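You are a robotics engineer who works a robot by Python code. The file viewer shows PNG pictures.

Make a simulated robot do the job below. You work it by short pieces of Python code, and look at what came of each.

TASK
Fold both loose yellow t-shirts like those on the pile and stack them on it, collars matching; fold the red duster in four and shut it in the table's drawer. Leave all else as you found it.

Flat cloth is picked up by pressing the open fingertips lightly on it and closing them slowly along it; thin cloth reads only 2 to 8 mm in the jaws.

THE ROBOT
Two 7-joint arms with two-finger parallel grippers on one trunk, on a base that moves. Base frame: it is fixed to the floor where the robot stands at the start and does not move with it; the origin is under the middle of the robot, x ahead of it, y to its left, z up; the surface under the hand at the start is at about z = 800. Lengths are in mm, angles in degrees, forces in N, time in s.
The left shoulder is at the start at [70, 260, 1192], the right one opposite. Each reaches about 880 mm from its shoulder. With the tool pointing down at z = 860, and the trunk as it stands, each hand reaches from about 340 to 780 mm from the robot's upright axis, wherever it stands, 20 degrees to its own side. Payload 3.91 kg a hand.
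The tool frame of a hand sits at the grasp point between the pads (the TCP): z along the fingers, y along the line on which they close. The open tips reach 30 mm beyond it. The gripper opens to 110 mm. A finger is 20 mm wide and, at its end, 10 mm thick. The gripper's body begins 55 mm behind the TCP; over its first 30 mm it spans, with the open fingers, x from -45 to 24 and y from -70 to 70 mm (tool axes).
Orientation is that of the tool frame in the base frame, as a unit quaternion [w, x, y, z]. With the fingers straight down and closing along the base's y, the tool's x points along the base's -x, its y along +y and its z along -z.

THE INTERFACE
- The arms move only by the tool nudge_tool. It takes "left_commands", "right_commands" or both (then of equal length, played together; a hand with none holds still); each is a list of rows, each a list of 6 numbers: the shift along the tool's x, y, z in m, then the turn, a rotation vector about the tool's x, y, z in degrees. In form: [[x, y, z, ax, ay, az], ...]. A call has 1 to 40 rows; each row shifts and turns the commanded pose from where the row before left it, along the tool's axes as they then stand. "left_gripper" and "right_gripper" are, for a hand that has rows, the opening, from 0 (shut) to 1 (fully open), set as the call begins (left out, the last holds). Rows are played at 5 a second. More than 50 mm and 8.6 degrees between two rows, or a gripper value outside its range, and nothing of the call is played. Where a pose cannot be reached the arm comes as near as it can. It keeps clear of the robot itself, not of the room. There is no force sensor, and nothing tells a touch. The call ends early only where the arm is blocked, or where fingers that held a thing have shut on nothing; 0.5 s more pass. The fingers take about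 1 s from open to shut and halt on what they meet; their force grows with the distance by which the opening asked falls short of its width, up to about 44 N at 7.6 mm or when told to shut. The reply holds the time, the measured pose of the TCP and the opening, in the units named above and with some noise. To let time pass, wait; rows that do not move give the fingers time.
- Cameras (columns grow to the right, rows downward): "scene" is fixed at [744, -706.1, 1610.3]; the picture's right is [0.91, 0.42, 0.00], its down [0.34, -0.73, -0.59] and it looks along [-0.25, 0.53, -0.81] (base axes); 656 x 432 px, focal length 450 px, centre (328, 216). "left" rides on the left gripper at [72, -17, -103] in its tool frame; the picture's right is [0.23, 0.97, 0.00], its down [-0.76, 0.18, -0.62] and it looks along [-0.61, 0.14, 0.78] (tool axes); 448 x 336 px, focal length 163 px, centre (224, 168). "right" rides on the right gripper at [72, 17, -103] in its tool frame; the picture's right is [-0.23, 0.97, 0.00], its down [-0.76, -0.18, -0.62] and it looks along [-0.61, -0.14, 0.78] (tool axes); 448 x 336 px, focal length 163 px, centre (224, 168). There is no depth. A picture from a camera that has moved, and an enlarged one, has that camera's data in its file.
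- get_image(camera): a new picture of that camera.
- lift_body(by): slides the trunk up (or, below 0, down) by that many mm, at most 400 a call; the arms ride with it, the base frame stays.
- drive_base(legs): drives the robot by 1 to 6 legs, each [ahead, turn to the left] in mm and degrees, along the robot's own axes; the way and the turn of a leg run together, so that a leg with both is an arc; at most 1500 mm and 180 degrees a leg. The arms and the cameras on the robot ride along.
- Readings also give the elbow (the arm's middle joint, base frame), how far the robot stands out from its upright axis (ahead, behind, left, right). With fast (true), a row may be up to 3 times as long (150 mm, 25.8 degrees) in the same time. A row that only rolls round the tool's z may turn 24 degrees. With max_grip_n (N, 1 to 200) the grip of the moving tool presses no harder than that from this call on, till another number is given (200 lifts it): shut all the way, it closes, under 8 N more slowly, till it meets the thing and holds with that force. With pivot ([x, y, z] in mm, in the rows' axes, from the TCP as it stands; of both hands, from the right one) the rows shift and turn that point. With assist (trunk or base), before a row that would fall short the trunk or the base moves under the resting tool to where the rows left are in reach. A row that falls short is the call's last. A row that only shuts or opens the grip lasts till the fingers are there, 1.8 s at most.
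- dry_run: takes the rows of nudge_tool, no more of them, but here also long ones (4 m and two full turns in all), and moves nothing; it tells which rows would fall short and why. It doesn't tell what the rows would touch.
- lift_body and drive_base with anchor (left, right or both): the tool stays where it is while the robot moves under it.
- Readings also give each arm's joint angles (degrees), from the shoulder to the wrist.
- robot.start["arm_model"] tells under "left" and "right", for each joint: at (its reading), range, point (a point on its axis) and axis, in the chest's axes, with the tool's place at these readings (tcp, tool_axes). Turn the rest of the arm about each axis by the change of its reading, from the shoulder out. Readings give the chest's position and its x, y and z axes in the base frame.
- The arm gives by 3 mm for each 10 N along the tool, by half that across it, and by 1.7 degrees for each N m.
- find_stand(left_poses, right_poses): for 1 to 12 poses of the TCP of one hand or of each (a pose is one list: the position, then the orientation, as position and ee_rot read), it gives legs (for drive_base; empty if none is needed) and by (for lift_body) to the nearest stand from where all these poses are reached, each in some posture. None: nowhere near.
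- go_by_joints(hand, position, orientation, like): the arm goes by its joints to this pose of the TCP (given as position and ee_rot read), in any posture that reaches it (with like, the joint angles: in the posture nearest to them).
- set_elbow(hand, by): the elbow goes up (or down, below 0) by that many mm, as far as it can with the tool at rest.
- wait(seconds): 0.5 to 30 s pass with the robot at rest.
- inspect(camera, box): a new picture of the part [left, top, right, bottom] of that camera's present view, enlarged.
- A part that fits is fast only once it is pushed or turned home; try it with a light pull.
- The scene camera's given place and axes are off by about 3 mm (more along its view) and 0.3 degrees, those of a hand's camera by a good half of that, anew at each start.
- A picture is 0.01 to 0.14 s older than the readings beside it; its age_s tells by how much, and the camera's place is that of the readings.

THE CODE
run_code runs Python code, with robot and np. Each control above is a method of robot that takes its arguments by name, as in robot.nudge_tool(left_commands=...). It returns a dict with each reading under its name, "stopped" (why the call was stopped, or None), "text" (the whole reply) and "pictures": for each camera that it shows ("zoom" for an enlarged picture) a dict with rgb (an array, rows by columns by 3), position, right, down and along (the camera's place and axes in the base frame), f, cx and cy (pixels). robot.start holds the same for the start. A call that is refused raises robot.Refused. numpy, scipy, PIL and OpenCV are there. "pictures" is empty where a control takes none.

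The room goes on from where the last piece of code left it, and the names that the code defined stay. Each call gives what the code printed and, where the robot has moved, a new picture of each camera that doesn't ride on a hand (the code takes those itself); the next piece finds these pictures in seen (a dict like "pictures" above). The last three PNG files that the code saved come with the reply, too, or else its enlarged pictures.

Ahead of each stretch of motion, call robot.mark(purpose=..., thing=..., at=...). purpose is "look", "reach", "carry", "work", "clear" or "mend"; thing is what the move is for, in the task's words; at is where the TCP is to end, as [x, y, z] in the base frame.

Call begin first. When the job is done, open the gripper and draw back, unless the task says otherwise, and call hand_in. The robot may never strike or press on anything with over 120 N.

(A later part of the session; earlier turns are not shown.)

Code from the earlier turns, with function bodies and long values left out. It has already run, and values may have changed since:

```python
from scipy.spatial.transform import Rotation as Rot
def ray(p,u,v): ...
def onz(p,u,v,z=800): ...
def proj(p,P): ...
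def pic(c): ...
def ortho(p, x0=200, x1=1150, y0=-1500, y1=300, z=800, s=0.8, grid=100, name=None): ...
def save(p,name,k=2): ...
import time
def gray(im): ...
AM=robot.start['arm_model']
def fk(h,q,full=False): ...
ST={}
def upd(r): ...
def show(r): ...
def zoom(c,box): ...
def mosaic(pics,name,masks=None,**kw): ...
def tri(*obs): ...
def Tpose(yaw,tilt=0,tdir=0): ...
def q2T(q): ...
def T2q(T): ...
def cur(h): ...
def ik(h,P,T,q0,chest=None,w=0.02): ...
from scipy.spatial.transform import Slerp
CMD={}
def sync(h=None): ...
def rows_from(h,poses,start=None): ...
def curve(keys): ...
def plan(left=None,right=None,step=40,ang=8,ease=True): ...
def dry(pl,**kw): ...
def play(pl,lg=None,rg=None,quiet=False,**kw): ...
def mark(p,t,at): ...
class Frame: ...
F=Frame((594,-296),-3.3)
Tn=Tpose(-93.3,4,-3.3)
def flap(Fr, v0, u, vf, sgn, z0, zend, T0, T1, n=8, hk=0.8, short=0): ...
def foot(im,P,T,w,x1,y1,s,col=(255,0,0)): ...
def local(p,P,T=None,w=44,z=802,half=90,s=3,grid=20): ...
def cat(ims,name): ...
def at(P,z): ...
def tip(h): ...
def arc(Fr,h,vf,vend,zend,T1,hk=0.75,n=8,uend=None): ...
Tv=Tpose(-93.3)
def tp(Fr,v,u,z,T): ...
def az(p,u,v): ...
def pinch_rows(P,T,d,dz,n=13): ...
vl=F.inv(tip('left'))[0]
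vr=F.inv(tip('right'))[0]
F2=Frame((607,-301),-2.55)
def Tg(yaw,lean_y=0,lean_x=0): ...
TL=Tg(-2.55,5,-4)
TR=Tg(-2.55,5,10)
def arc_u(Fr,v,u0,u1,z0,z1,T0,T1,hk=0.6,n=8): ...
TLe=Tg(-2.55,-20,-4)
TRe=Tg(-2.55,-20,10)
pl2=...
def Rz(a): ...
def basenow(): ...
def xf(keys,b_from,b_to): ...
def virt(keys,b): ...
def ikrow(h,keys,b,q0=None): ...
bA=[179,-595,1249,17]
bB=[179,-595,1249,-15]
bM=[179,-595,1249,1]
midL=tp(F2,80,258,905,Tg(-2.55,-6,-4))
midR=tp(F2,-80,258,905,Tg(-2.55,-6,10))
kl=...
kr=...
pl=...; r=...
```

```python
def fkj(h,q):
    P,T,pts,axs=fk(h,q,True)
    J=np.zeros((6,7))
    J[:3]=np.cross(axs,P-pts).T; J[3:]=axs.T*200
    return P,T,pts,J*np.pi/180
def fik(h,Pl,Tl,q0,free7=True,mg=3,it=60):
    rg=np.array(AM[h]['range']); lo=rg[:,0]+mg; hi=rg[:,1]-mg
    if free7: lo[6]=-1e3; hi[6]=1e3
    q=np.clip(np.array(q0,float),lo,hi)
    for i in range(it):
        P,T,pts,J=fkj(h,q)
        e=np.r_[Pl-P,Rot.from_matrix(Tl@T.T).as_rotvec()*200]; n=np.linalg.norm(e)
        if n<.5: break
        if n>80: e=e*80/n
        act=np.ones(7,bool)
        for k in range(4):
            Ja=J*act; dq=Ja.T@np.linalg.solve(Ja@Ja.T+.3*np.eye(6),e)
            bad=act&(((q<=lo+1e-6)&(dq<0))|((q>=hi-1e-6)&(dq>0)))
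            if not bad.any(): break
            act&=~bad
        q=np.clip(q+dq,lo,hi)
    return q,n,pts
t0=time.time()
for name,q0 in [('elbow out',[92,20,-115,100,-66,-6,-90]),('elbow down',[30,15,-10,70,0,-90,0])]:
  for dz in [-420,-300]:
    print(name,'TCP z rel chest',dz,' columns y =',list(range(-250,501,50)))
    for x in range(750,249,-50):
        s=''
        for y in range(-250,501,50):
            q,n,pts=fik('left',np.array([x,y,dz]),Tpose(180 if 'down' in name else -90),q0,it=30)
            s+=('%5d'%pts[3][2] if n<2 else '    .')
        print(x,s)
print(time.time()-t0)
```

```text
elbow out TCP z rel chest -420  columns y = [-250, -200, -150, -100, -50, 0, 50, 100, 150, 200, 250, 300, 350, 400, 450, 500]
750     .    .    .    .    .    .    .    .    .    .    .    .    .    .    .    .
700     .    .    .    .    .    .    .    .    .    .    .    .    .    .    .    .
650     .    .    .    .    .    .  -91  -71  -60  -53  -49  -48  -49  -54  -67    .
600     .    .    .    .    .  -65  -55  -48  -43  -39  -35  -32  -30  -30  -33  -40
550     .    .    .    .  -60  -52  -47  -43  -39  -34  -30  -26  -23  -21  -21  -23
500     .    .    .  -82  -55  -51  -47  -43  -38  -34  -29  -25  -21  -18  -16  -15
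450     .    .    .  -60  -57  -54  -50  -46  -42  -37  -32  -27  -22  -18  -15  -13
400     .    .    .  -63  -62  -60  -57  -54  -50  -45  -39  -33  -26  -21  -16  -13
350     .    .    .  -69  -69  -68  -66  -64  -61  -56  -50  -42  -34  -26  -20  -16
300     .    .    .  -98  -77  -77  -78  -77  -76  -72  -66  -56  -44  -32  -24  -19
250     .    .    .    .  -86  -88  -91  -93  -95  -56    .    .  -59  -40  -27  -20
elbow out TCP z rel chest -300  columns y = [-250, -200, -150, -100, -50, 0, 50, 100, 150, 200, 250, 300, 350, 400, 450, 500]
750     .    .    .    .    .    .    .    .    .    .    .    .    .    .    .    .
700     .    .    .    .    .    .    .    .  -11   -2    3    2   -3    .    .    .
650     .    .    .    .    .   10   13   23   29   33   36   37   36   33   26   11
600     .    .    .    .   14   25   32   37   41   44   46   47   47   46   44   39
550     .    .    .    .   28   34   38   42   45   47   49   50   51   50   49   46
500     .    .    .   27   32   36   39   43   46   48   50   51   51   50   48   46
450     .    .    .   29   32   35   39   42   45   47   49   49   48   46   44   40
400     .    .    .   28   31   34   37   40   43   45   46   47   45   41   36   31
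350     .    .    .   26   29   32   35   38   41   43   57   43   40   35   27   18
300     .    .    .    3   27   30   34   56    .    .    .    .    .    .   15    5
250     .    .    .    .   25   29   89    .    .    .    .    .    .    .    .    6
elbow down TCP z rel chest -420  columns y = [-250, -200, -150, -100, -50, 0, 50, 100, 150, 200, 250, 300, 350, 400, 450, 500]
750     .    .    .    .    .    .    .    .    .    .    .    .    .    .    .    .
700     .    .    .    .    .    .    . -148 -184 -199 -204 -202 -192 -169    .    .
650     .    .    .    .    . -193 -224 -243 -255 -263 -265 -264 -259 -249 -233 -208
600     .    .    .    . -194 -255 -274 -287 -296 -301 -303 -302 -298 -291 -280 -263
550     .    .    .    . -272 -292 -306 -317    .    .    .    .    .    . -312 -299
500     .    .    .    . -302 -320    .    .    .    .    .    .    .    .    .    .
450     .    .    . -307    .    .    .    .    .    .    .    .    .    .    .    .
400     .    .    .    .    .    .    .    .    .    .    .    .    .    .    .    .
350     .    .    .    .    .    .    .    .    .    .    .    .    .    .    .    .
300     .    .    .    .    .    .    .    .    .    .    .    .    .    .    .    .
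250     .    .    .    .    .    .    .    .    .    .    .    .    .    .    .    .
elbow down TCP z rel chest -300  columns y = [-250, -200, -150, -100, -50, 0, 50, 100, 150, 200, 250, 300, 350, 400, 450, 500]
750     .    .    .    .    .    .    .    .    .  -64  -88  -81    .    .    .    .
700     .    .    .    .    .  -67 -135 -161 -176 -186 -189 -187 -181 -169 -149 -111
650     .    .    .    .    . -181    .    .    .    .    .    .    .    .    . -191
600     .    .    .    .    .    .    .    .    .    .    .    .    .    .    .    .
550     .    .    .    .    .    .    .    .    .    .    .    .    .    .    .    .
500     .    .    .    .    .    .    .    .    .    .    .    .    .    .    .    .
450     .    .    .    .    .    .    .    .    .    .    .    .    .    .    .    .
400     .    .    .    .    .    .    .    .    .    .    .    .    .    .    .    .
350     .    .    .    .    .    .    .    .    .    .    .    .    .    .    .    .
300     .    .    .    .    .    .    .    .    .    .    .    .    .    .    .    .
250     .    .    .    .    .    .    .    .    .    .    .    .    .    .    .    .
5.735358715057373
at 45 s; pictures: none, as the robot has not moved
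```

```python
def ikrow(h,keys,b,q0=None):
    q=ST[h+'_joint angles'] if q0 is None else q0
    C=Rz(b[3])
    for P,T in keys:
        Pl=C.T@(np.array(P)-np.array(b[:3]))
        q,e,pts=fik(h,Pl,C.T@T,q); print('   ',h,np.round(P),'rel',Pl.round(),q.astype(int).tolist(),round(e,1),'el',pts[3].round())
    return q
def test(name,b,kl,kr,pre=None):
    print('==',name,b)
    ikrow('left',kl,b);ikrow('right',kr,b)
    a=virt(kl,b); c=virt(kr,b)
    if pre: a=pre[0]+a; c=pre[1]+c
    dry(plan(left=a,right=c))
Y=-2.55
bA=[179,-595,1249,-25]
test('hem',bA,[tp(F2,80,480,840,Tg(Y,-5,-4)),tp(F2,80,480,801,Tg(Y,-5,-4)),tp(F2,80,605,825,Tg(Y,-5,-4))],[tp(F2,-80,480,840,Tg(Y,-5,8)),tp(F2,-80,480,801,Tg(Y,-5,8)),tp(F2,-80,605,825,Tg(Y,-5,8))])
for hd in [5,10,15]:
    bB=[179,-595,1249,hd]
    test('collar',bB,[tp(F2,80,290,900,Tg(Y,0,-4)),tp(F2,80,195,820,Tg(Y,10,-4)),tp(F2,80,170,806,Tg(Y,10,-4))],[tp(F2,-80,290,900,Tg(Y,0,8)),tp(F2,-80,195,820,Tg(Y,10,8)),tp(F2,-80,170,806,Tg(Y,10,8))])
```

```text
== hem [179, -595, 1249, -25]
    left [ 668. -787.  870.] rel [ 524.   33. -379.] [86, -2, -110, 70, -73, 7, 6] 0.4 el [445. 215. -34.]
    left [ 668. -787.  831.] rel [ 524.   33. -418.] [82, -3, -113, 65, -70, 6, 3] 0.3 el [441. 206. -60.]
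    left [ 662. -912.  855.] rel [ 572.  -83. -394.] [82, -20, -114, 39, -69, 14, -3] 27.8 el [412. 104. -55.]
    right [ 501. -779.  870.] rel [ 370.  -31. -379.] [90, 2, -119, 119, -58, -21, 0] 0.4 el [ 449. -248.   -9.]
    right [ 501. -779.  831.] rel [ 370.  -31. -418.] [85, 2, -121, 115, -56, -24, -5] 0.2 el [ 447. -248.  -44.]
    right [ 496. -904.  855.] rel [ 418. -146. -394.] [91, 22, -124, 119, -51, -20, -22] 0.3 el [ 430. -380.   -9.]
dry 18 rows: left hand would fall short: row 17, 18 (row 17: joint 2 at its end (1 is at the shoulder); short by 23.0 mm and 0.0 degrees; no clear posture reaches the last pose from here; it does with the base 100.0 mm ahead and 0.0 to the left; it does with the tool turned by [-6.0, -14.0, 0.0] degrees about the base axes; with assist the robot looks for a place from which the rows are in reach)
== collar [179, -595, 1249, 5]
    left [ 676. -594.  930.] rel [ 495.  -43. -319.] [93, -9, -108, 75, -73, 11, -12] 0.1 el [439. 171.  12.]
    left [ 681. -494.  849.] rel [ 508.   57. -400.] [84, 10, -110, 84, -60, 4, -22] 0.4 el [445. 299. -47.]
    left [ 682. -469.  835.] rel [ 512.   81. -414.] [83, 12, -111, 84, -58, 3, -25] 0.1 el [441. 317. -54.]
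    right [ 510. -587.  930.] rel [ 330.  -21. -319.] [99, -9, -113, 127, -70, -12, 51] 0.2 el [ 435. -169.   50.]
    right [ 515. -487.  849.] rel [ 344.   78. -400.] [81, -20, -110, 93, -81, -10, 33] 18.4 el [ 410. -103.  -64.]
    right [ 516. -462.  835.] rel [ 347.  103. -414.] [77, -20, -108, 88, -81, -14, 27] 28.7 el [ 404. -103.  -87.]
dry 15 rows: right hand would fall short: row 14, 15 (row 14: joint 2, 5 at its end (1 is at the shoulder); short by 16.0 mm and 1.0 degrees; no clear posture reaches the last pose from here; it does with the tool turned by [29.0, -5.0, 4.0] degrees about the base axes; with assist the robot looks for a place from which the rows are in reach)
== collar [179, -595, 1249, 10]
    left [ 676. -594.  930.] rel [ 490.  -86. -319.] [93, -16, -109, 67, -73, 14, -18] 0.3 el [424. 125.  10.]
    left [ 681. -494.  849.] rel [ 511.   12. -400.] [84, 3, -110, 77, -61, 6, -26] 0.4 el [446. 252. -49.]
    left [ 682. -469.  835.] rel [ 517.   37. -414.] [83, 5, -112, 77, -59, 6, -29] 0.1 el [445. 270. -56.]
    right [ 510. -587.  930.] rel [ 327.  -50. -319.] [99, -6, -114, 131, -71, -13, 58] 0.1 el [ 439. -188.   49.]
    right [ 515. -487.  849.] rel [ 349.   48. -400.] [83, -20, -113, 95, -81, -8, 40] 4.1 el [ 412. -104.  -52.]
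    right [ 516. -462.  835.] rel [ 355.   73. -414.] [79, -20, -111, 89, -81, -10, 34] 13.8 el [ 408. -103.  -74.]
dry 15 rows: every row is in reach
== collar [179, -595, 1249, 15]
    left [ 676. -594.  930.] rel [ 480. -128. -319.] [87, -20, -99, 59, -81, 5, -27] 10.3 el [414. 102. -19.]
    left [ 681. -494.  849.] rel [ 511.  -32. -400.] [78, -3, -100, 66, -70, 2, -37] 0.4 el [438. 209. -78.]
    left [ 682. -469.  835.] rel [ 518.   -9. -414.] [77, 0, -101, 66, -69, 3, -39] 0.1 el [438. 226. -85.]
    right [ 510. -587.  930.] rel [ 322.  -78. -319.] [99, -3, -115, 136, -71, -15, 64] 0.1 el [ 443. -206.   48.]
    right [ 515. -487.  849.] rel [ 352.   18. -400.] [89, -19, -120, 101, -72, -4, 48] 0.4 el [ 418. -110.  -21.]
    right [ 516. -462.  835.] rel [ 360.   41. -414.] [82, -20, -116, 92, -79, -7, 41] 0.2 el [ 411. -104.  -59.]
dry 15 rows: every row is in reach
at 45 s; pictures: scene
```

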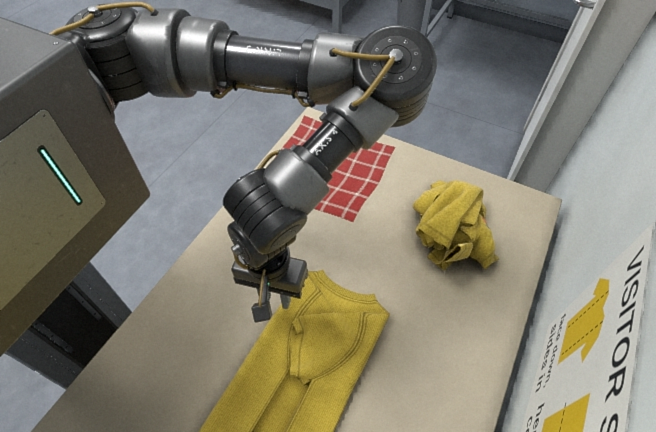

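```python
for hd,du in [(22,80),(27,40),(33,0)]:
    bB=[179,-595,1249,hd]
    test('collar du %d'%du,bB,[tp(F2,80,120+du,880,Tg(Y,0,-4)),tp(F2,80,55+du,820,Tg(Y,10,-4)),tp(F2,80,32+du,806,Tg(Y,10,-4))],[tp(F2,-80,120+du,880,Tg(Y,0,8)),tp(F2,-80,55+du,820,Tg(Y,10,8)),tp(F2,-80,32+du,806,Tg(Y,10,8))])
FP=Frame((638,-1047),88.5)   # pile: v -> +y (left), u -> +x ; origin at collar tips
print(FP(80,-30,0),FP(-80,-30,0))
for hd in [-35,-42]:
  bP=[179,-595,1200,hd]
  ql=[85,0,-110,70,-70,5,60]
  for h,v,lx,q0 in [('left',80,-4,[85,0,-110,70,-70,5,60]),('right',-80,8,[85,0,-110,70,-70,5,-100])]:
    ikrow(h,[tp(FP,v,-240,1060,Tg(88.5,0,lx)),tp(FP,v,-55,850,Tg(88.5,-10,lx)),tp(FP,v,-5,856,Tg(88.5,0,lx))],bP,q0)
```

```text
== collar du 80 [179, -595, 1249, 22]
    left [ 680. -504.  910.] rel [ 499. -104. -339.] [86, -20, -102, 54, -81, 6, -39] 3.1 el [414. 102. -30.]
    left [ 683. -434.  849.] rel [ 528.  -40. -400.] [79, -7, -102, 56, -71, 7, -49] 0.3 el [434. 182. -75.]
    left [ 684. -411.  835.] rel [ 537.  -19. -414.] [78, -5, -103, 55, -70, 7, -52] 0.2 el [435. 194. -82.]
    right [ 514. -497.  910.] rel [ 347.  -35. -339.] [97, -7, -116, 123, -70, -12, 63] 0.2 el [ 440. -183.   33.]
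    right [ 517. -427.  849.] rel [ 377.   29. -400.] [89, -19, -121, 93, -71, 0, 48] 0.3 el [ 417. -107.  -18.]
    right [ 518. -404.  835.] rel [ 386.   50. -414.] [82, -20, -115, 84, -79, -4, 41] 0.5 el [ 411. -104.  -60.]
dry 14 rows: left hand would fall short: row 6, 7 (row 6: the arm would meet the other arm; short by 29.0 mm and 4.0 degrees; another posture of the arm reaches the last pose; with assist the robot looks for a place from which the rows are in reach)
right hand would fall short: row 6, 7 (row 6: the arm would meet the other arm; short by 6.0 mm and 3.0 degrees; the last pose is in reach with the trunk moved by -350.0 mm; with assist the robot looks for a place from which the rows are in reach)
== collar du 40 [179, -595, 1249, 27]
    left [ 682. -464.  910.] rel [ 507. -112. -339.] [85, -20, -100, 52, -81, 4, -46] 10.3 el [413. 102. -34.]
    left [ 685. -394.  849.] rel [ 542.  -51. -400.] [79, -12, -103, 44, -73, 10, -60] 0.3 el [425. 148. -75.]
    left [ 686. -371.  835.] rel [ 553.  -31. -414.] [78, -11, -104, 42, -72, 11, -63] 0.5 el [425. 156. -82.]
    right [ 516. -457.  910.] rel [ 363.  -30. -339.] [97, -7, -116, 119, -70, -10, 64] 0.2 el [ 441. -186.   34.]
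    right [ 519. -387.  849.] rel [ 397.   31. -400.] [89, -19, -121, 89, -71, 2, 48] 0.3 el [ 418. -110.  -18.]
    right [ 520. -364.  835.] rel [ 409.   51. -414.] [82, -20, -115, 78, -78, -2, 40] 0.3 el [ 411. -104.  -57.]
dry 14 rows: left hand would fall short: row 6 (row 6: the arm would meet the other arm; short by 20.0 mm and 2.0 degrees; another posture of the arm reaches the last pose; with assist the robot looks for a place from which the rows are in reach)
right hand would fall short: row 6 (row 6: the arm would meet the other arm; short by 7.0 mm and 3.0 degrees; the last pose is in reach with the trunk moved by -250.0 mm; with assist the robot looks for a place from which the rows are in reach)
== collar du 0 [179, -595, 1249, 33]
    left [ 684. -425.  910.] rel [ 516. -132. -339.] [83, -20, -96, 50, -81, 0, -54] 23.9 el [412. 102. -42.]
    left [ 687. -354.  849.] rel [ 557.  -75. -400.] [86, -20, -130, 43, -54, 34, -51] 4.5 el [415. 109. -44.]
    left [ 688. -331.  835.] rel [ 570.  -56. -414.] [85, -20, -138, 42, -46, 39, -47] 3.1 el [416. 112. -49.]
    right [ 518. -417.  910.] rel [ 381.  -35. -339.] [97, -5, -116, 117, -69, -8, 65] 0.1 el [ 443. -198.   35.]
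    right [ 521. -347.  849.] rel [ 422.   22. -400.] [89, -17, -122, 85, -70, 4, 48] 0.4 el [ 423. -121.  -17.]
    right [ 522. -324.  835.] rel [ 435.   41. -414.] [86, -20, -121, 75, -72, 4, 43] 0.4 el [ 415. -106.  -38.]
dry 14 rows: left hand would fall short: row 6, 7 (row 6: the arm would meet the other arm; short by 24.0 mm and 2.0 degrees; another posture of the arm reaches the last pose; with assist the robot looks for a place from which the rows are in reach)
right hand would fall short: row 6, 7 (row 6: the arm would meet the other arm; short by 10.0 mm and 4.0 degrees; another posture of the arm reaches the last pose; with assist the robot looks for a place from which the rows are in reach)
[ 610.10443612 -966.24210555    0.        ] [  605.91612439 -1126.18727755     0.        ]
    left [ 400. -959. 1090.] rel [ 390. -171. -110.] [115, -20, -87, 83, -81, 21, 140] 10.3 el [380. 102. 150.]
    left [ 590. -964.  879.] rel [ 548.  -66. -321.] [92, -10, -110, 59, -65, 20, 106] 0.3 el [437. 162.   2.]
    left [ 635. -965.  886.] rel [ 586.  -41. -314.] [94, -11, -114, 57, -66, 15, 105] 0.1 el [435. 158.  15.]
    right [  396. -1125.  1090.] rel [ 482. -310. -110.] [124, 44, -112, 107, -81, 30, -151] 0.4 el [ 318. -502.  154.]
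    right [  586. -1130.   879.] rel [ 640. -205. -321.] [93, 0, -138, 36, -70, 48, -175] 0.4 el [ 449. -239.   -3.]
    right [  631. -1131.   886.] rel [ 678. -180. -314.] [92, 0, -131, 33, -65, 43, -173] 0.4 el [ 449. -241.   -5.]
    left [ 400. -959. 1090.] rel [ 408. -122. -110.] [116, -14, -89, 88, -81, 22, 146] 0.1 el [390. 133. 160.]
    left [ 590. -964.  879.] rel [ 552.    1. -321.] [92, 0, -109, 72, -64, 15, 114] 0.1 el [449. 237.   7.]
    left [ 635. -965.  886.] rel [ 586.   30. -314.] [95, 0, -113, 70, -65, 10, 113] 0.1 el [448. 232.  23.]
    right [  396. -1125.  1090.] rel [ 516. -249. -110.] [119, 33, -109, 98, -81, 31, -156] 0.1 el [ 362. -445.  156.]
    right [  586. -1130.   879.] rel [ 660. -125. -321.] [91, -10, -144, 29, -65, 53, -174] 14.8 el [ 440. -176.  -14.]
    right [  631. -1131.   886.] rel [ 694.  -96. -314.] [91, -10, -144, 25, -54, 54, -166] 10.1 el [ 439. -172.  -18.]
at 45 s; pictures: scene
```

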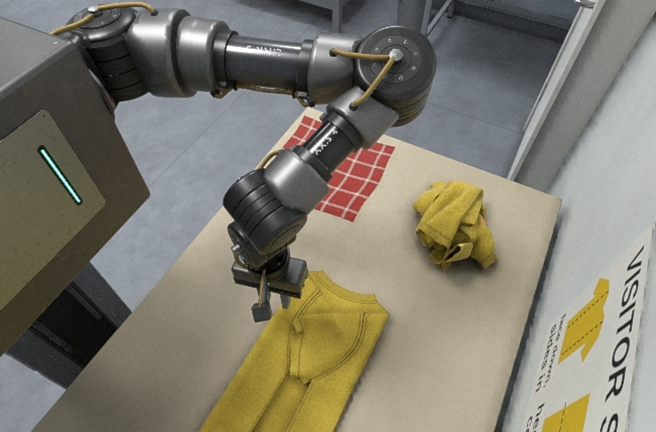

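```python
TL=Tg(Y,-5,-4); TR=Tg(Y,-5,8)
gL=tp(F2,80,481,826,TL); gR=tp(F2,-80,481,826,TR)
mark('reach','flat yellow t-shirt, hem',gL[0])
r=robot.drive_base(legs=[[0,-14]]); show(r); sync()
pl=plan(left=[tp(F2,60,400,870,Tg(-35,-3,-3)),gL],right=[tp(F2,-80,495,865,Tg(-35,-3,6)),gR]); r=dry(pl)
if 'short' not in r['text']:
    play(pl,lg=48,rg=48)
    L=pic('left');R=pic('right');cat([local(L,gL[0],TL,48,804),local(R,gR[0],TR,48,804)],'a.png'); save(L,'b.png'); save(R,'c.png')
```

```text
t 46.9 stopped: None
  left [547.8, -512.4, 905.7] [0.003, -0.685, 0.728, 0.001] w 25.7 q [93.0, 21.1, -116.4, 137.6, -70.5, -16.4, -55.3] el [694.0, -350.0, 1254.0]
  right [523.7, -838.0, 910.4] [-0.001, -0.685, 0.729, -0.001] w 25.9 q [96.6, 18.0, -117.1, 124.0, -65.7, -8.4, 91.2] el [510.0, -1047.0, 1277.0]
  base [175.9, -594.5, -15.0] chest [178.6, -595.1, 1248.9]
dry 13 rows: every row is in reach
t 50.0 rows 13
  left [ 667.6 -786.9  856.5] err [0.1 0.9 0.7] rot 0.3 w 47.8 q [85, -20, -119, 49, -71, 17, -6] el [606.0, -601.0, 1205.0]
  right [ 502.1 -780.2  855.7] err [0.7 0.2 0.1] rot 0.3 w 47.8 q [87, 11, -121, 126, -62, -29, 7] el [529.0, -1006.0, 1217.0]
  chest [178.9, -594.3, 1250.6]
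at 50 s; pictures: scene, a.png, b.png, c.png
```

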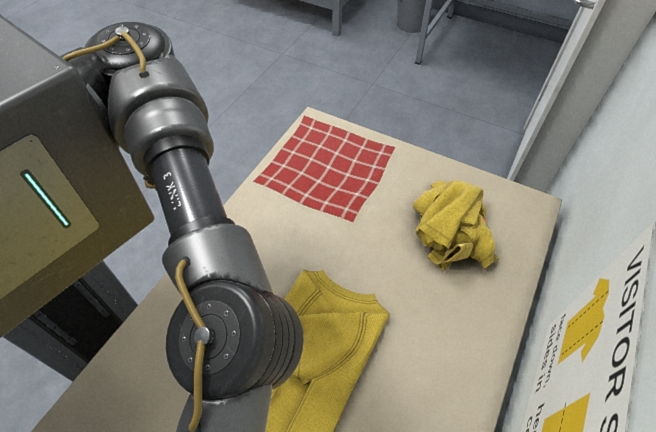

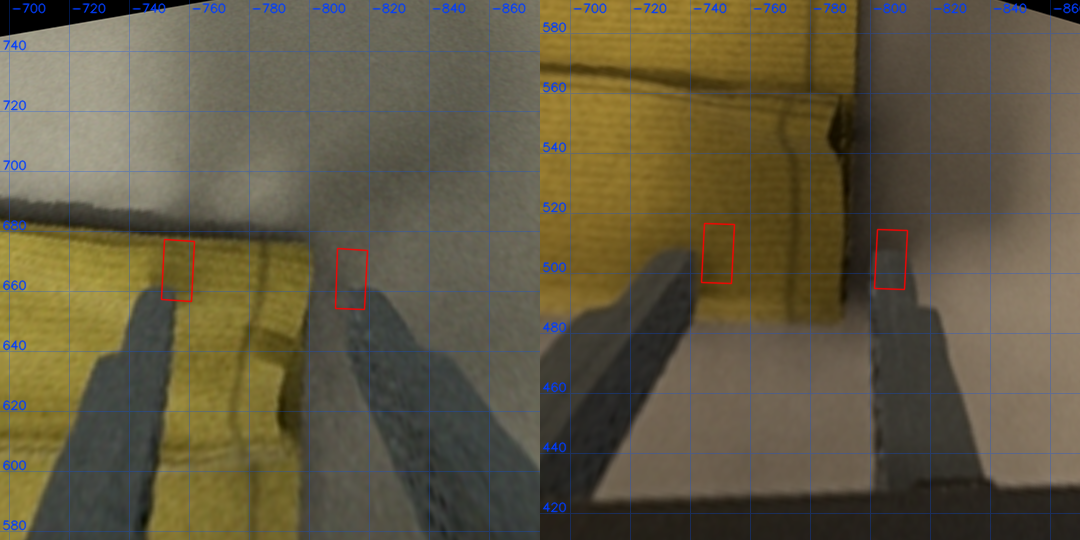

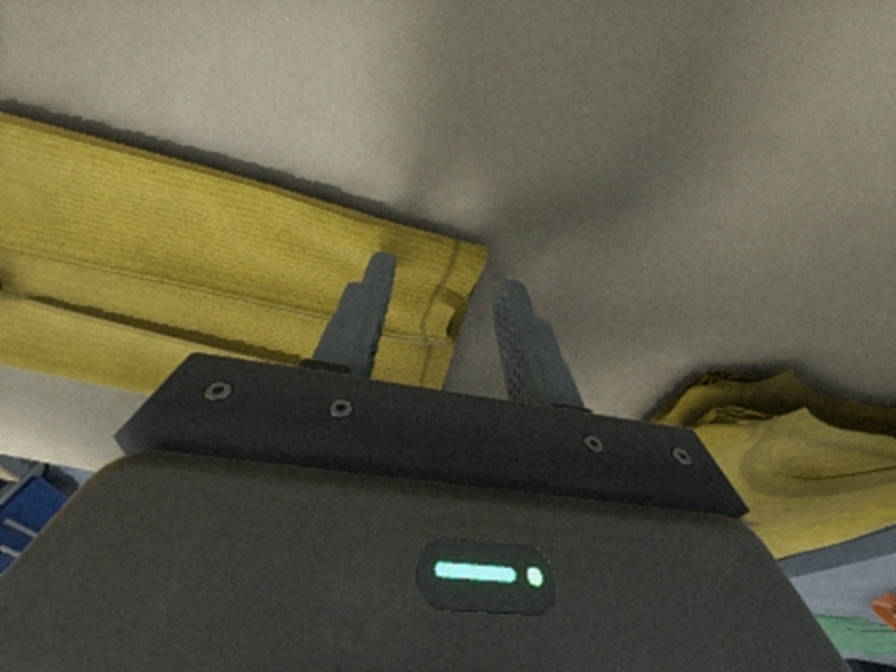

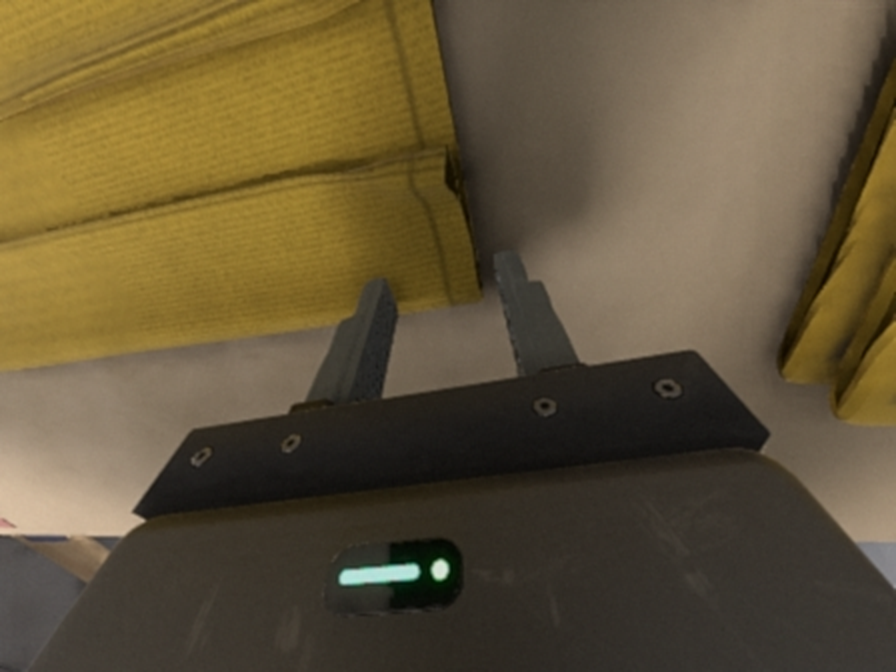

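```python
sync()
b0=basenow(); bM=[*b0[:3],b0[3]+19]; bE=[*b0[:3],b0[3]+45]
k1L=[tp(F2,76,430,870,Tg(Y,-3,-4)),tp(F2,76,330,935,Tg(Y+6,0,-4))]
k1R=[tp(F2,-80,420,870,Tg(Y,-3,8)),tp(F2,-80,330,935,Tg(Y-6,0,8))]
# ride pose: pair twisted -13 deg before, +13 after
def ridepair(u,z,tw,vc=-12):
    a=np.radians(tw); return tp(F2,vc+78*np.cos(a),u-78*np.sin(a),z,Tg(Y+tw,0,-4)),tp(F2,vc-78*np.cos(a),u+78*np.sin(a),z,Tg(Y+tw,0,8))
rl,rr=ridepair(335,925,-10)
el=xf([rl],bM,bE)[0]; er=xf([rr],bM,bE)[0]
print('after ride',F2.inv(el[0]+30*el[1][:,2]),F2.inv(er[0]+30*er[1][:,2]))
k2L=[tp(F2,78,85,860,Tg(Y+5,6,-4)),tp(F2,78,55,820,Tg(Y,12,-4)),tp(F2,80,35,806,Tg(Y,12,-4))]
k2R=[tp(F2,-78,85,860,Tg(Y+5,6,8)),tp(F2,-78,55,820,Tg(Y,12,8)),tp(F2,-80,35,806,Tg(Y,12,8))]
KL=[k1L[0],rl]+virt([rl],bM)+virt(k2L,bE); KR=[k1R[0],rr]+virt([rr],bM)+virt(k2R,bE)
for h,K in (('left',KL),('right',KR)): ikrow(h,K,b0)
r=dry(plan(left=KL,right=KR,step=25,ang=5))
```

```text
after ride [ 32.3 134.7] [-117.7  177.7]
    left [ 666. -736.  900.] rel [ 507.   -9. -351.] [89, -6, -109, 73, -74, 9, 2] 0.4 el [443. 189. -13.]
    left [ 658. -653.  955.] rel [ 478.   69. -296.] [95, 9, -104, 98, -75, 7, 1] 0.0 el [447. 294.  27.]
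    left [ 613. -805.  955.] rel [ 474.  -90. -296.] [96, -16, -107, 71, -74, 15, -17] 0.4 el [424. 126.  28.]
    left [ 683. -804.  890.] rel [ 541.  -71. -361.] [89, -16, -118, 52, -65, 23, -43] 0.4 el [424. 124. -19.]
    left [ 707. -782.  849.] rel [ 559.  -43. -401.] [84, -14, -122, 45, -59, 29, -54] 0.2 el [427. 142. -50.]
    left [ 723. -770.  835.] rel [ 571.  -27. -415.] [83, -14, -125, 41, -57, 32, -57] 0.3 el [425. 142. -62.]
    right [ 504. -718.  900.] rel [ 346.  -35. -351.] [93, -1, -115, 126, -67, -20, 21] 0.5 el [ 448. -223.    8.]
    right [ 500. -617.  955.] rel [ 316.   62. -296.] [100, -18, -106, 117, -73, -5, 42] 0.2 el [ 413. -109.   58.]
    right [ 475. -721.  955.] rel [ 319.  -45. -296.] [100, -7, -109, 133, -74, -9, 65] 0.1 el [ 437. -184.   60.]
    right [ 573. -684.  890.] rel [ 404.   16. -361.] [92, -12, -114, 98, -74, -2, 48] 0.4 el [ 432. -148.    4.]
    right [ 598. -662.  849.] rel [ 422.   44. -402.] [84, -20, -115, 75, -79, 2, 40] 0.5 el [ 413. -104.  -46.]
    right [ 611. -647.  835.] rel [ 431.   62. -416.] [80, -20, -112, 69, -81, -1, 34] 9.2 el [ 409. -104.  -69.]
dry 24 rows: right hand would fall short: row 21 (row 21: the arm would meet the other arm; short by 11.0 mm and 1.0 degrees; the last pose is in reach with the trunk moved by 50.0 mm; with assist the robot looks for a place from which the rows are in reach)
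at 50 s; pictures: scene
```

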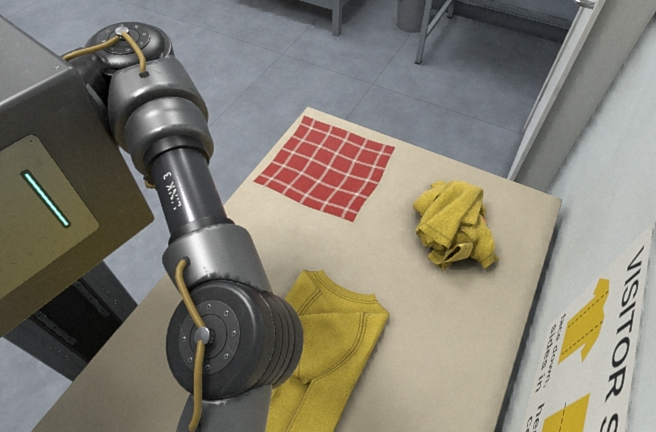

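```python
for sr,sl,hd,du in [(14,-4,45,0),(14,-7,42,20),(12,-6,40,20),(16,-6,43,0)]:
    bE=[*b0[:3],b0[3]+hd]
    k2L=[tp(F2,78,85+du,860,Tg(Y+3,6,sl)),tp(F2,78,55+du,820,Tg(Y,12,sl)),tp(F2,80,35+du,806,Tg(Y,12,sl))]
    k2R=[tp(F2,-78,85+du,860,Tg(Y+3,6,sr)),tp(F2,-78,55+du,820,Tg(Y,12,sr)),tp(F2,-80,35+du,806,Tg(Y,12,sr))]
    KL=[k1L[0],rl]+virt([rl],bM)+virt(k2L,bE); KR=[k1R[0],rr]+virt([rr],bM)+virt(k2R,bE)
    print(sr,sl,hd,du); r=dry(plan(left=KL,right=KR,step=20,ang=4))
```

```text
14 -4 45 0
dry 30 rows: right hand would fall short: row 29, 30 (row 29: joint 2, 5 at its end (1 is at the shoulder); short by 5.0 mm and 0.0 degrees; no clear posture reaches the last pose from here; it does with the tool turned by [10.0, -11.0, 4.0] degrees about the base axes; with assist the robot looks for a place from which the rows are in reach)
14 -7 42 20
dry 30 rows: right hand would fall short: row 29, 30 (row 29: joint 2, 5 at its end (1 is at the shoulder); short by 11.0 mm and 1.0 degrees; no clear posture reaches the last pose from here; it does with the tool turned by [10.0, -10.0, 4.0] degrees about the base axes; with assist the robot looks for a place from which the rows are in reach)
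12 -6 40 20
dry 30 rows: right hand would fall short: row 29, 30 (row 29: joint 2, 5 at its end (1 is at the shoulder); short by 17.0 mm and 1.0 degrees; no clear posture reaches the last pose from here; it does with the tool turned by [0.0, -14.0, 4.0] degrees about the base axes; with assist the robot looks for a place from which the rows are in reach)
16 -6 43 0
dry 30 rows: right hand would fall short: row 28, 29, 30 (row 28: joint 2, 5 at its end (1 is at the shoulder); short by 8.0 mm and 1.0 degrees; no clear posture reaches the last pose from here; it does with the tool turned by [10.0, -10.0, 4.0] degrees about the base axes; with assist the robot looks for a place from which the rows are in reach)
at 50 s; pictures: scene
```

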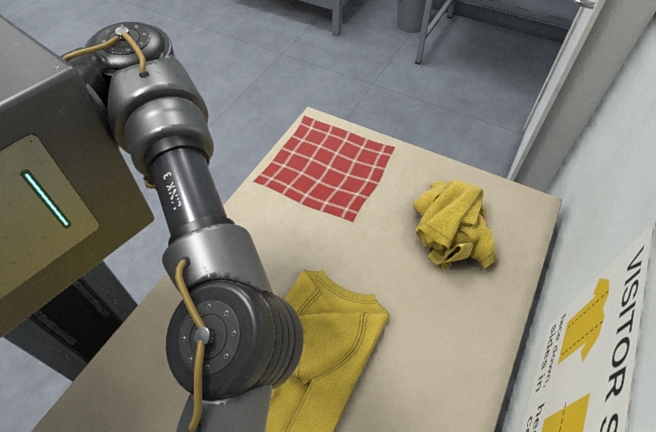

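```python
gL=tp(F2,76,481,801.8,TL); gR=tp(F2,-80,481,802.2,TR)
mark('reach','flat yellow t-shirt, hem',gL[0])
play(plan(left=[gL],right=[gR],step=10))
mark('work','flat yellow t-shirt, pinch hem',gL[0])
def shut(hands,n=7,dz=0):
    return play({h:[(CMD[h][0]+[0,0,dz],CMD[h][1])] for h in hands},lg=0 if 'left' in hands else None,rg=0 if 'right' in hands else None,max_grip_n=n)
shut(['left','right'])
ZL=zoom('left',[150,80,300,200]);ZR=zoom('right',[150,80,300,200]);save(ZL,'a.png');save(ZR,'b.png')
S=pic('scene'); ortho(S,x0=440,x1=800,y0=-650,y1=-250,z=805,s=2,grid=50,name='c.png')
```

```text
t 51.3 rows 4
  left [ 663.7 -788.1  833.3] err [ 0.2 -0.5  1.7] rot 0.5 w 47.5 q [82, -21, -120, 47, -70, 16, -6] el [598.0, -606.0, 1188.0]
  right [ 500.4 -779.8  833.8] err [-1.   0.6  2. ] rot 0.1 w 47.8 q [84, 12, -122, 123, -60, -31, 3] el [524.0, -1010.0, 1196.0]
  chest [177.9, -594.0, 1250.9]
t 54.4 rows 1
  left [ 663.1 -787.9  833.3] err [-0.4 -0.3  1.7] rot 0.3 w 7.8 q [82, -22, -121, 46, -70, 17, -6] el [596.0, -608.0, 1187.0]
  right [ 500.5 -779.5  834.1] err [-0.9  0.9  2.3] rot 0.8 w 7.8 q [84, 12, -122, 124, -59, -31, 2] el [523.0, -1013.0, 1196.0]
  chest [178.0, -594.0, 1249.7]
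at 54 s; pictures: scene, a.png, b.png, c.png
```

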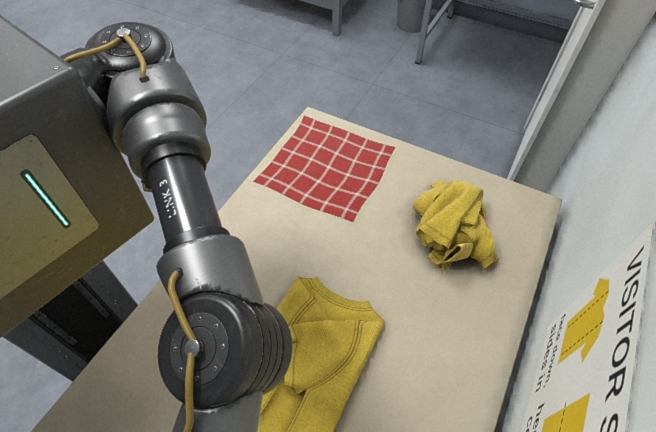

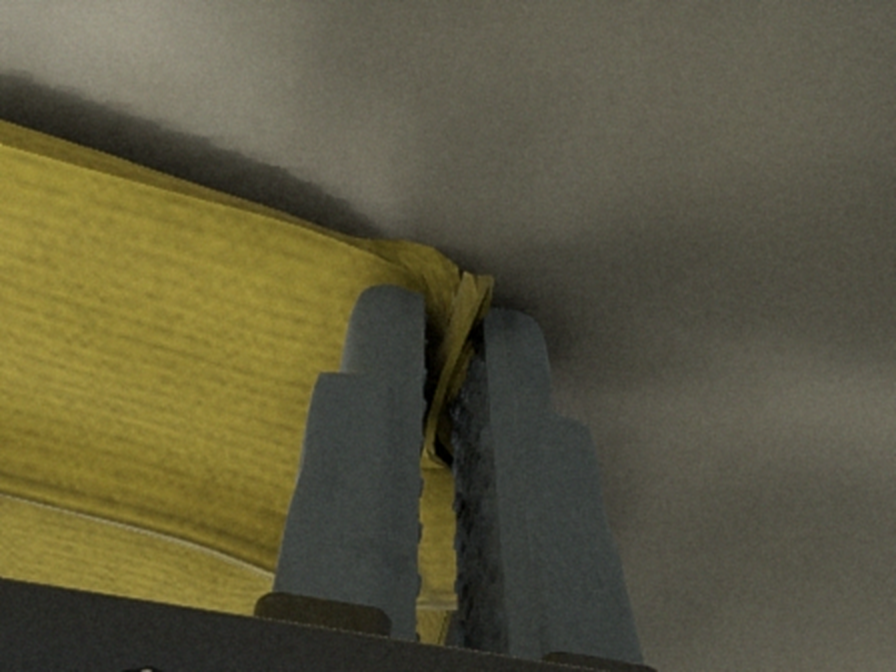

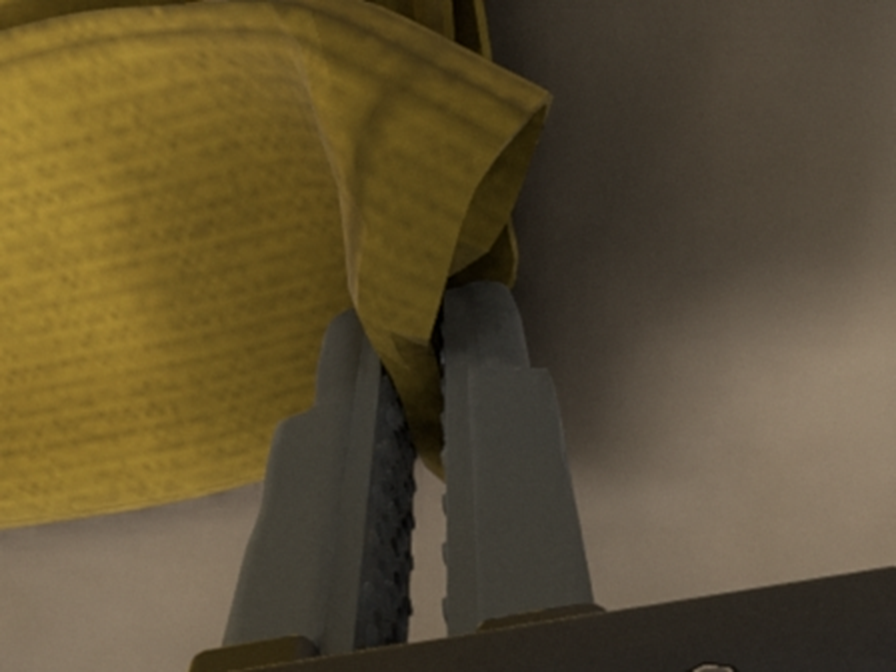

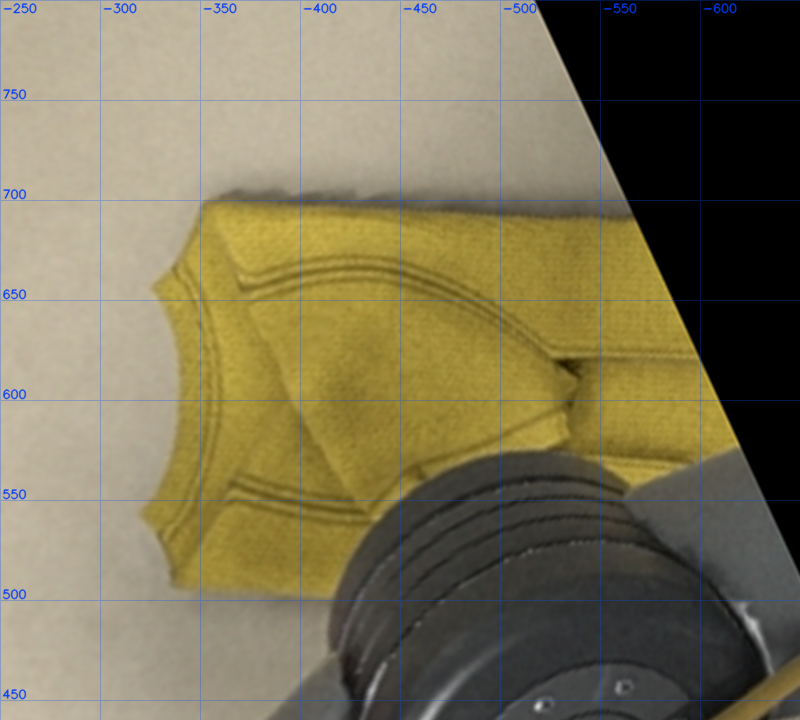

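```python
F3=Frame(F2(-1,20,0)[:2],-2.55)
print(F3.inv(tip('left')),F3.inv(tip('right')))
def ridepair(Fr,u,z,tw,vc,sl=-4,sr=11,half=78):
    a=np.radians(tw); Yy=Fr.ang; return tp(Fr,vc+half*np.cos(a),u-half*np.sin(a),z,Tg(Yy+tw,0,sl)),tp(Fr,vc-half*np.cos(a),u+half*np.sin(a),z,Tg(Yy+tw,0,sr))
b0=basenow(); bM=[*b0[:3],b0[3]+19]; bE=[*b0[:3],b0[3]+45]
rl,rr=ridepair(F3,335,928,-9,8)
el=xf([rl],bM,bE)[0]; er=xf([rr],bM,bE)[0]
print('after ride',F3.inv(el[0]+30*el[1][:,2]),F3.inv(er[0]+30*er[1][:,2]))
k1L=[tp(F3,78,452,835,Tg(Y,-4,-4)),tp(F3,80,415,885,Tg(Y-3,-2,-4)),rl]
k1R=[tp(F3,-78,448,835,Tg(Y,-4,9)),tp(F3,-75,402,885,Tg(Y-3,-2,10)),rr]
pl=plan(left=k1L,right=k1R,step=25,ang=5); r=dry(pl)
r2=dry(plan(left=k1L+virt([rl],bM),right=k1R+virt([rr],bM)))
if 'short' not in r['text']+r2['text']:
    mark('work','flat yellow t-shirt, fold hem to collar',F3(78,55,850))
    play(pl,max_grip_n=15)
    r=robot.drive_base(legs=[[0,19]],anchor='both'); show(r); sync()
    L=pic('left');R=pic('right'); save(L,'b.png'); save(R,'c.png')
```

```text
[ 77. 461.] [-79. 461.]
after ride [ 58.8 122.6] [-90.4 168.2]
dry 9 rows: every row is in reach
dry 11 rows: every row is in reach
t 56.7 rows 9
  left [ 675.5 -672.7  958.2] err [-1.2 -0.7  0.3] rot 0.4 w 4.3 q [99, 6, -110, 93, -70, 12, 0] el [680.0, -451.0, 1298.0]
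  right [ 515.5 -639.8  957.7] err [-0.7 -0.6  0.3] rot 0.6 w 4.9 q [102, -16, -108, 120, -73, -8, 41] el [550.0, -827.0, 1316.0]
  chest [178.8, -594.8, 1248.4]
t 60.5 stopped: None
  left [676.5, -670.3, 956.9] [-0.004, 0.995, -0.097, -0.035] w 4.3 q [98.9, -21.6, -114.0, 63.4, -70.2, 23.1, -18.9] el [580.0, -471.0, 1289.0]
  right [516.0, -638.6, 957.5] [0.006, 0.991, -0.099, 0.094] w 4.9 q [103.3, -5.0, -112.0, 136.8, -74.1, -12.1, 64.8] el [629.1, -761.0, 1323.0]
  base [176.3, -594.9, 4.0] chest [178.9, -594.8, 1248.5]
at 61 s; pictures: scene, b.png, c.png
```

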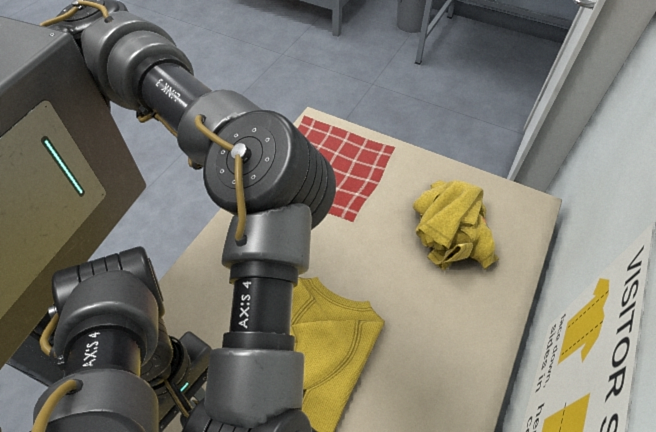

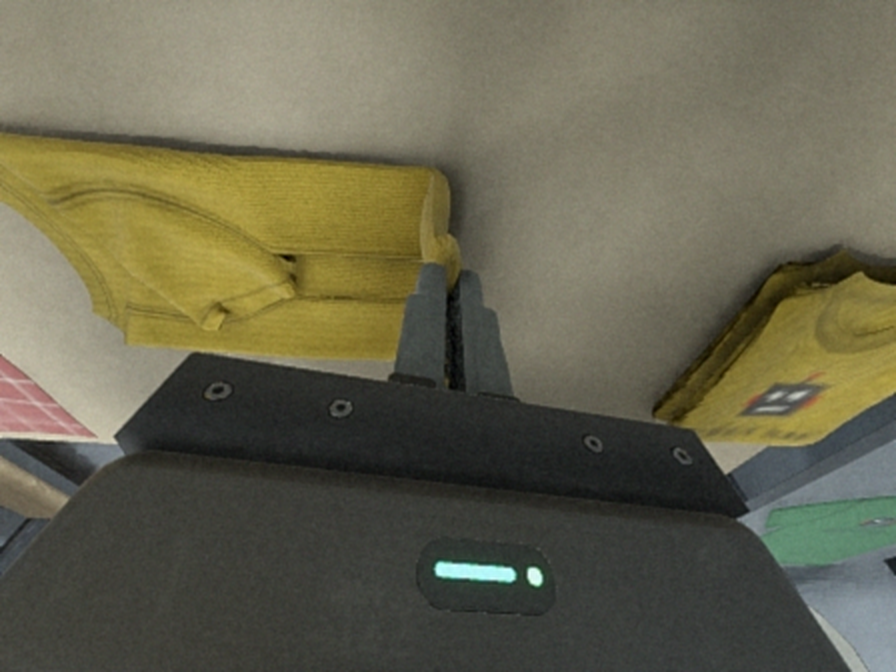

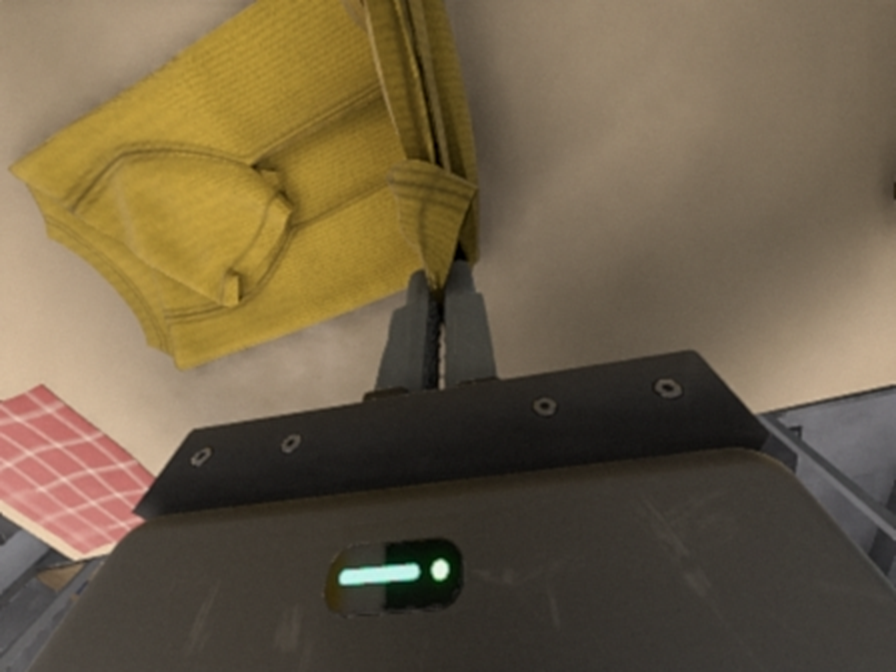

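```python
mark('work','flat yellow t-shirt, fold hem to collar',F3(78,55,850))
r=robot.drive_base(legs=[[0,26]]); show(r); sync()
print(F3.inv(tip('left')),F3.inv(tip('right')))
k2L=[tp(F3,76,85,872,Tg(Y+5,8,-5)),tp(F3,77,56,822,Tg(Y,15,-5))]
k2R=[tp(F3,-79,98,878,Tg(Y+5,8,13)),tp(F3,-79,56,822,Tg(Y,15,13))]
pl=plan(left=k2L,right=k2R,step=22,ang=5); r=dry(pl)
if 'short' not in r['text']:
    play(pl)
L=pic('left');R=pic('right');S=pic('scene'); save(L,'b.png'); save(R,'c.png');mosaic([S,L,R],'a.png',x0=440,x1=780,y0=-650,y1=-280,z=808,s=1.7,grid=50)
```

```text
t 62.7 stopped: None
  left [659.1, -442.3, 957.1] [0.004, 0.991, 0.129, -0.035] w 4.3 q [98.9, -21.6, -114.1, 63.4, -70.2, 23.2, -19.1] el [485.0, -307.0, 1289.0]
  right [500.8, -484.7, 957.1] [-0.015, 0.987, 0.127, 0.093] w 4.9 q [103.2, -5.0, -112.0, 136.7, -74.1, -12.1, 64.7] el [657.0, -546.0, 1323.0]
  base [176.1, -594.0, 30.3] chest [178.6, -593.7, 1248.5]
[ 57.3 119.4] [-91.6 166.4]
dry 9 rows: every row is in reach
STOPPED stopped in row 8 (left hand): the arm was blocked (arm near the other arm); the commanded pose is now the measured one
time: 65.0
left_position: [680.6, -395.6, 881.6]
left_ee_rot: [0.092, 0.995, 0.008, -0.045]
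left_grip_width: 4.3
left_joint angles: [90.9, -17.5, -125.8, 53.9, -55.0, 32.0, -40.2]
left_elbow: [483.0, -275.0, 1236.0]
right_position: [516.3, -394.9, 886.2]
right_ee_rot: [0.09, 0.99, -0.005, 0.112]
right_grip_width: 4.9
right_joint angles: [96.3, -18.8, -121.4, 99.0, -72.6, 2.7, 56.6]
right_elbow: [598.0, -481.0, 1271.1]
left joints allow a turn about the tool's z of: [150.0, -10.0]
right joints allow a turn about the tool's z of: [110.0, -230.0]
trunk travel left (down, up): [-759.0, 181.0]
robo
t 65.0 rows 9
  left [ 680.6 -395.6  881.6] err [0. 0. 0.] rot 0.0 w 4.3 q [91, -18, -126, 54, -55, 32, -40] el [483.0, -275.0, 1236.0]
  right [ 516.3 -394.9  886.2] err [0. 0. 0.] rot 0.0 w 4.9 q [96, -19, -121, 99, -73, 3, 57] el [598.0, -481.0, 1271.1]
  chest [178.7, -597.1, 1248.7]
at 66 s; pictures: scene, b.png, c.png, a.png
```

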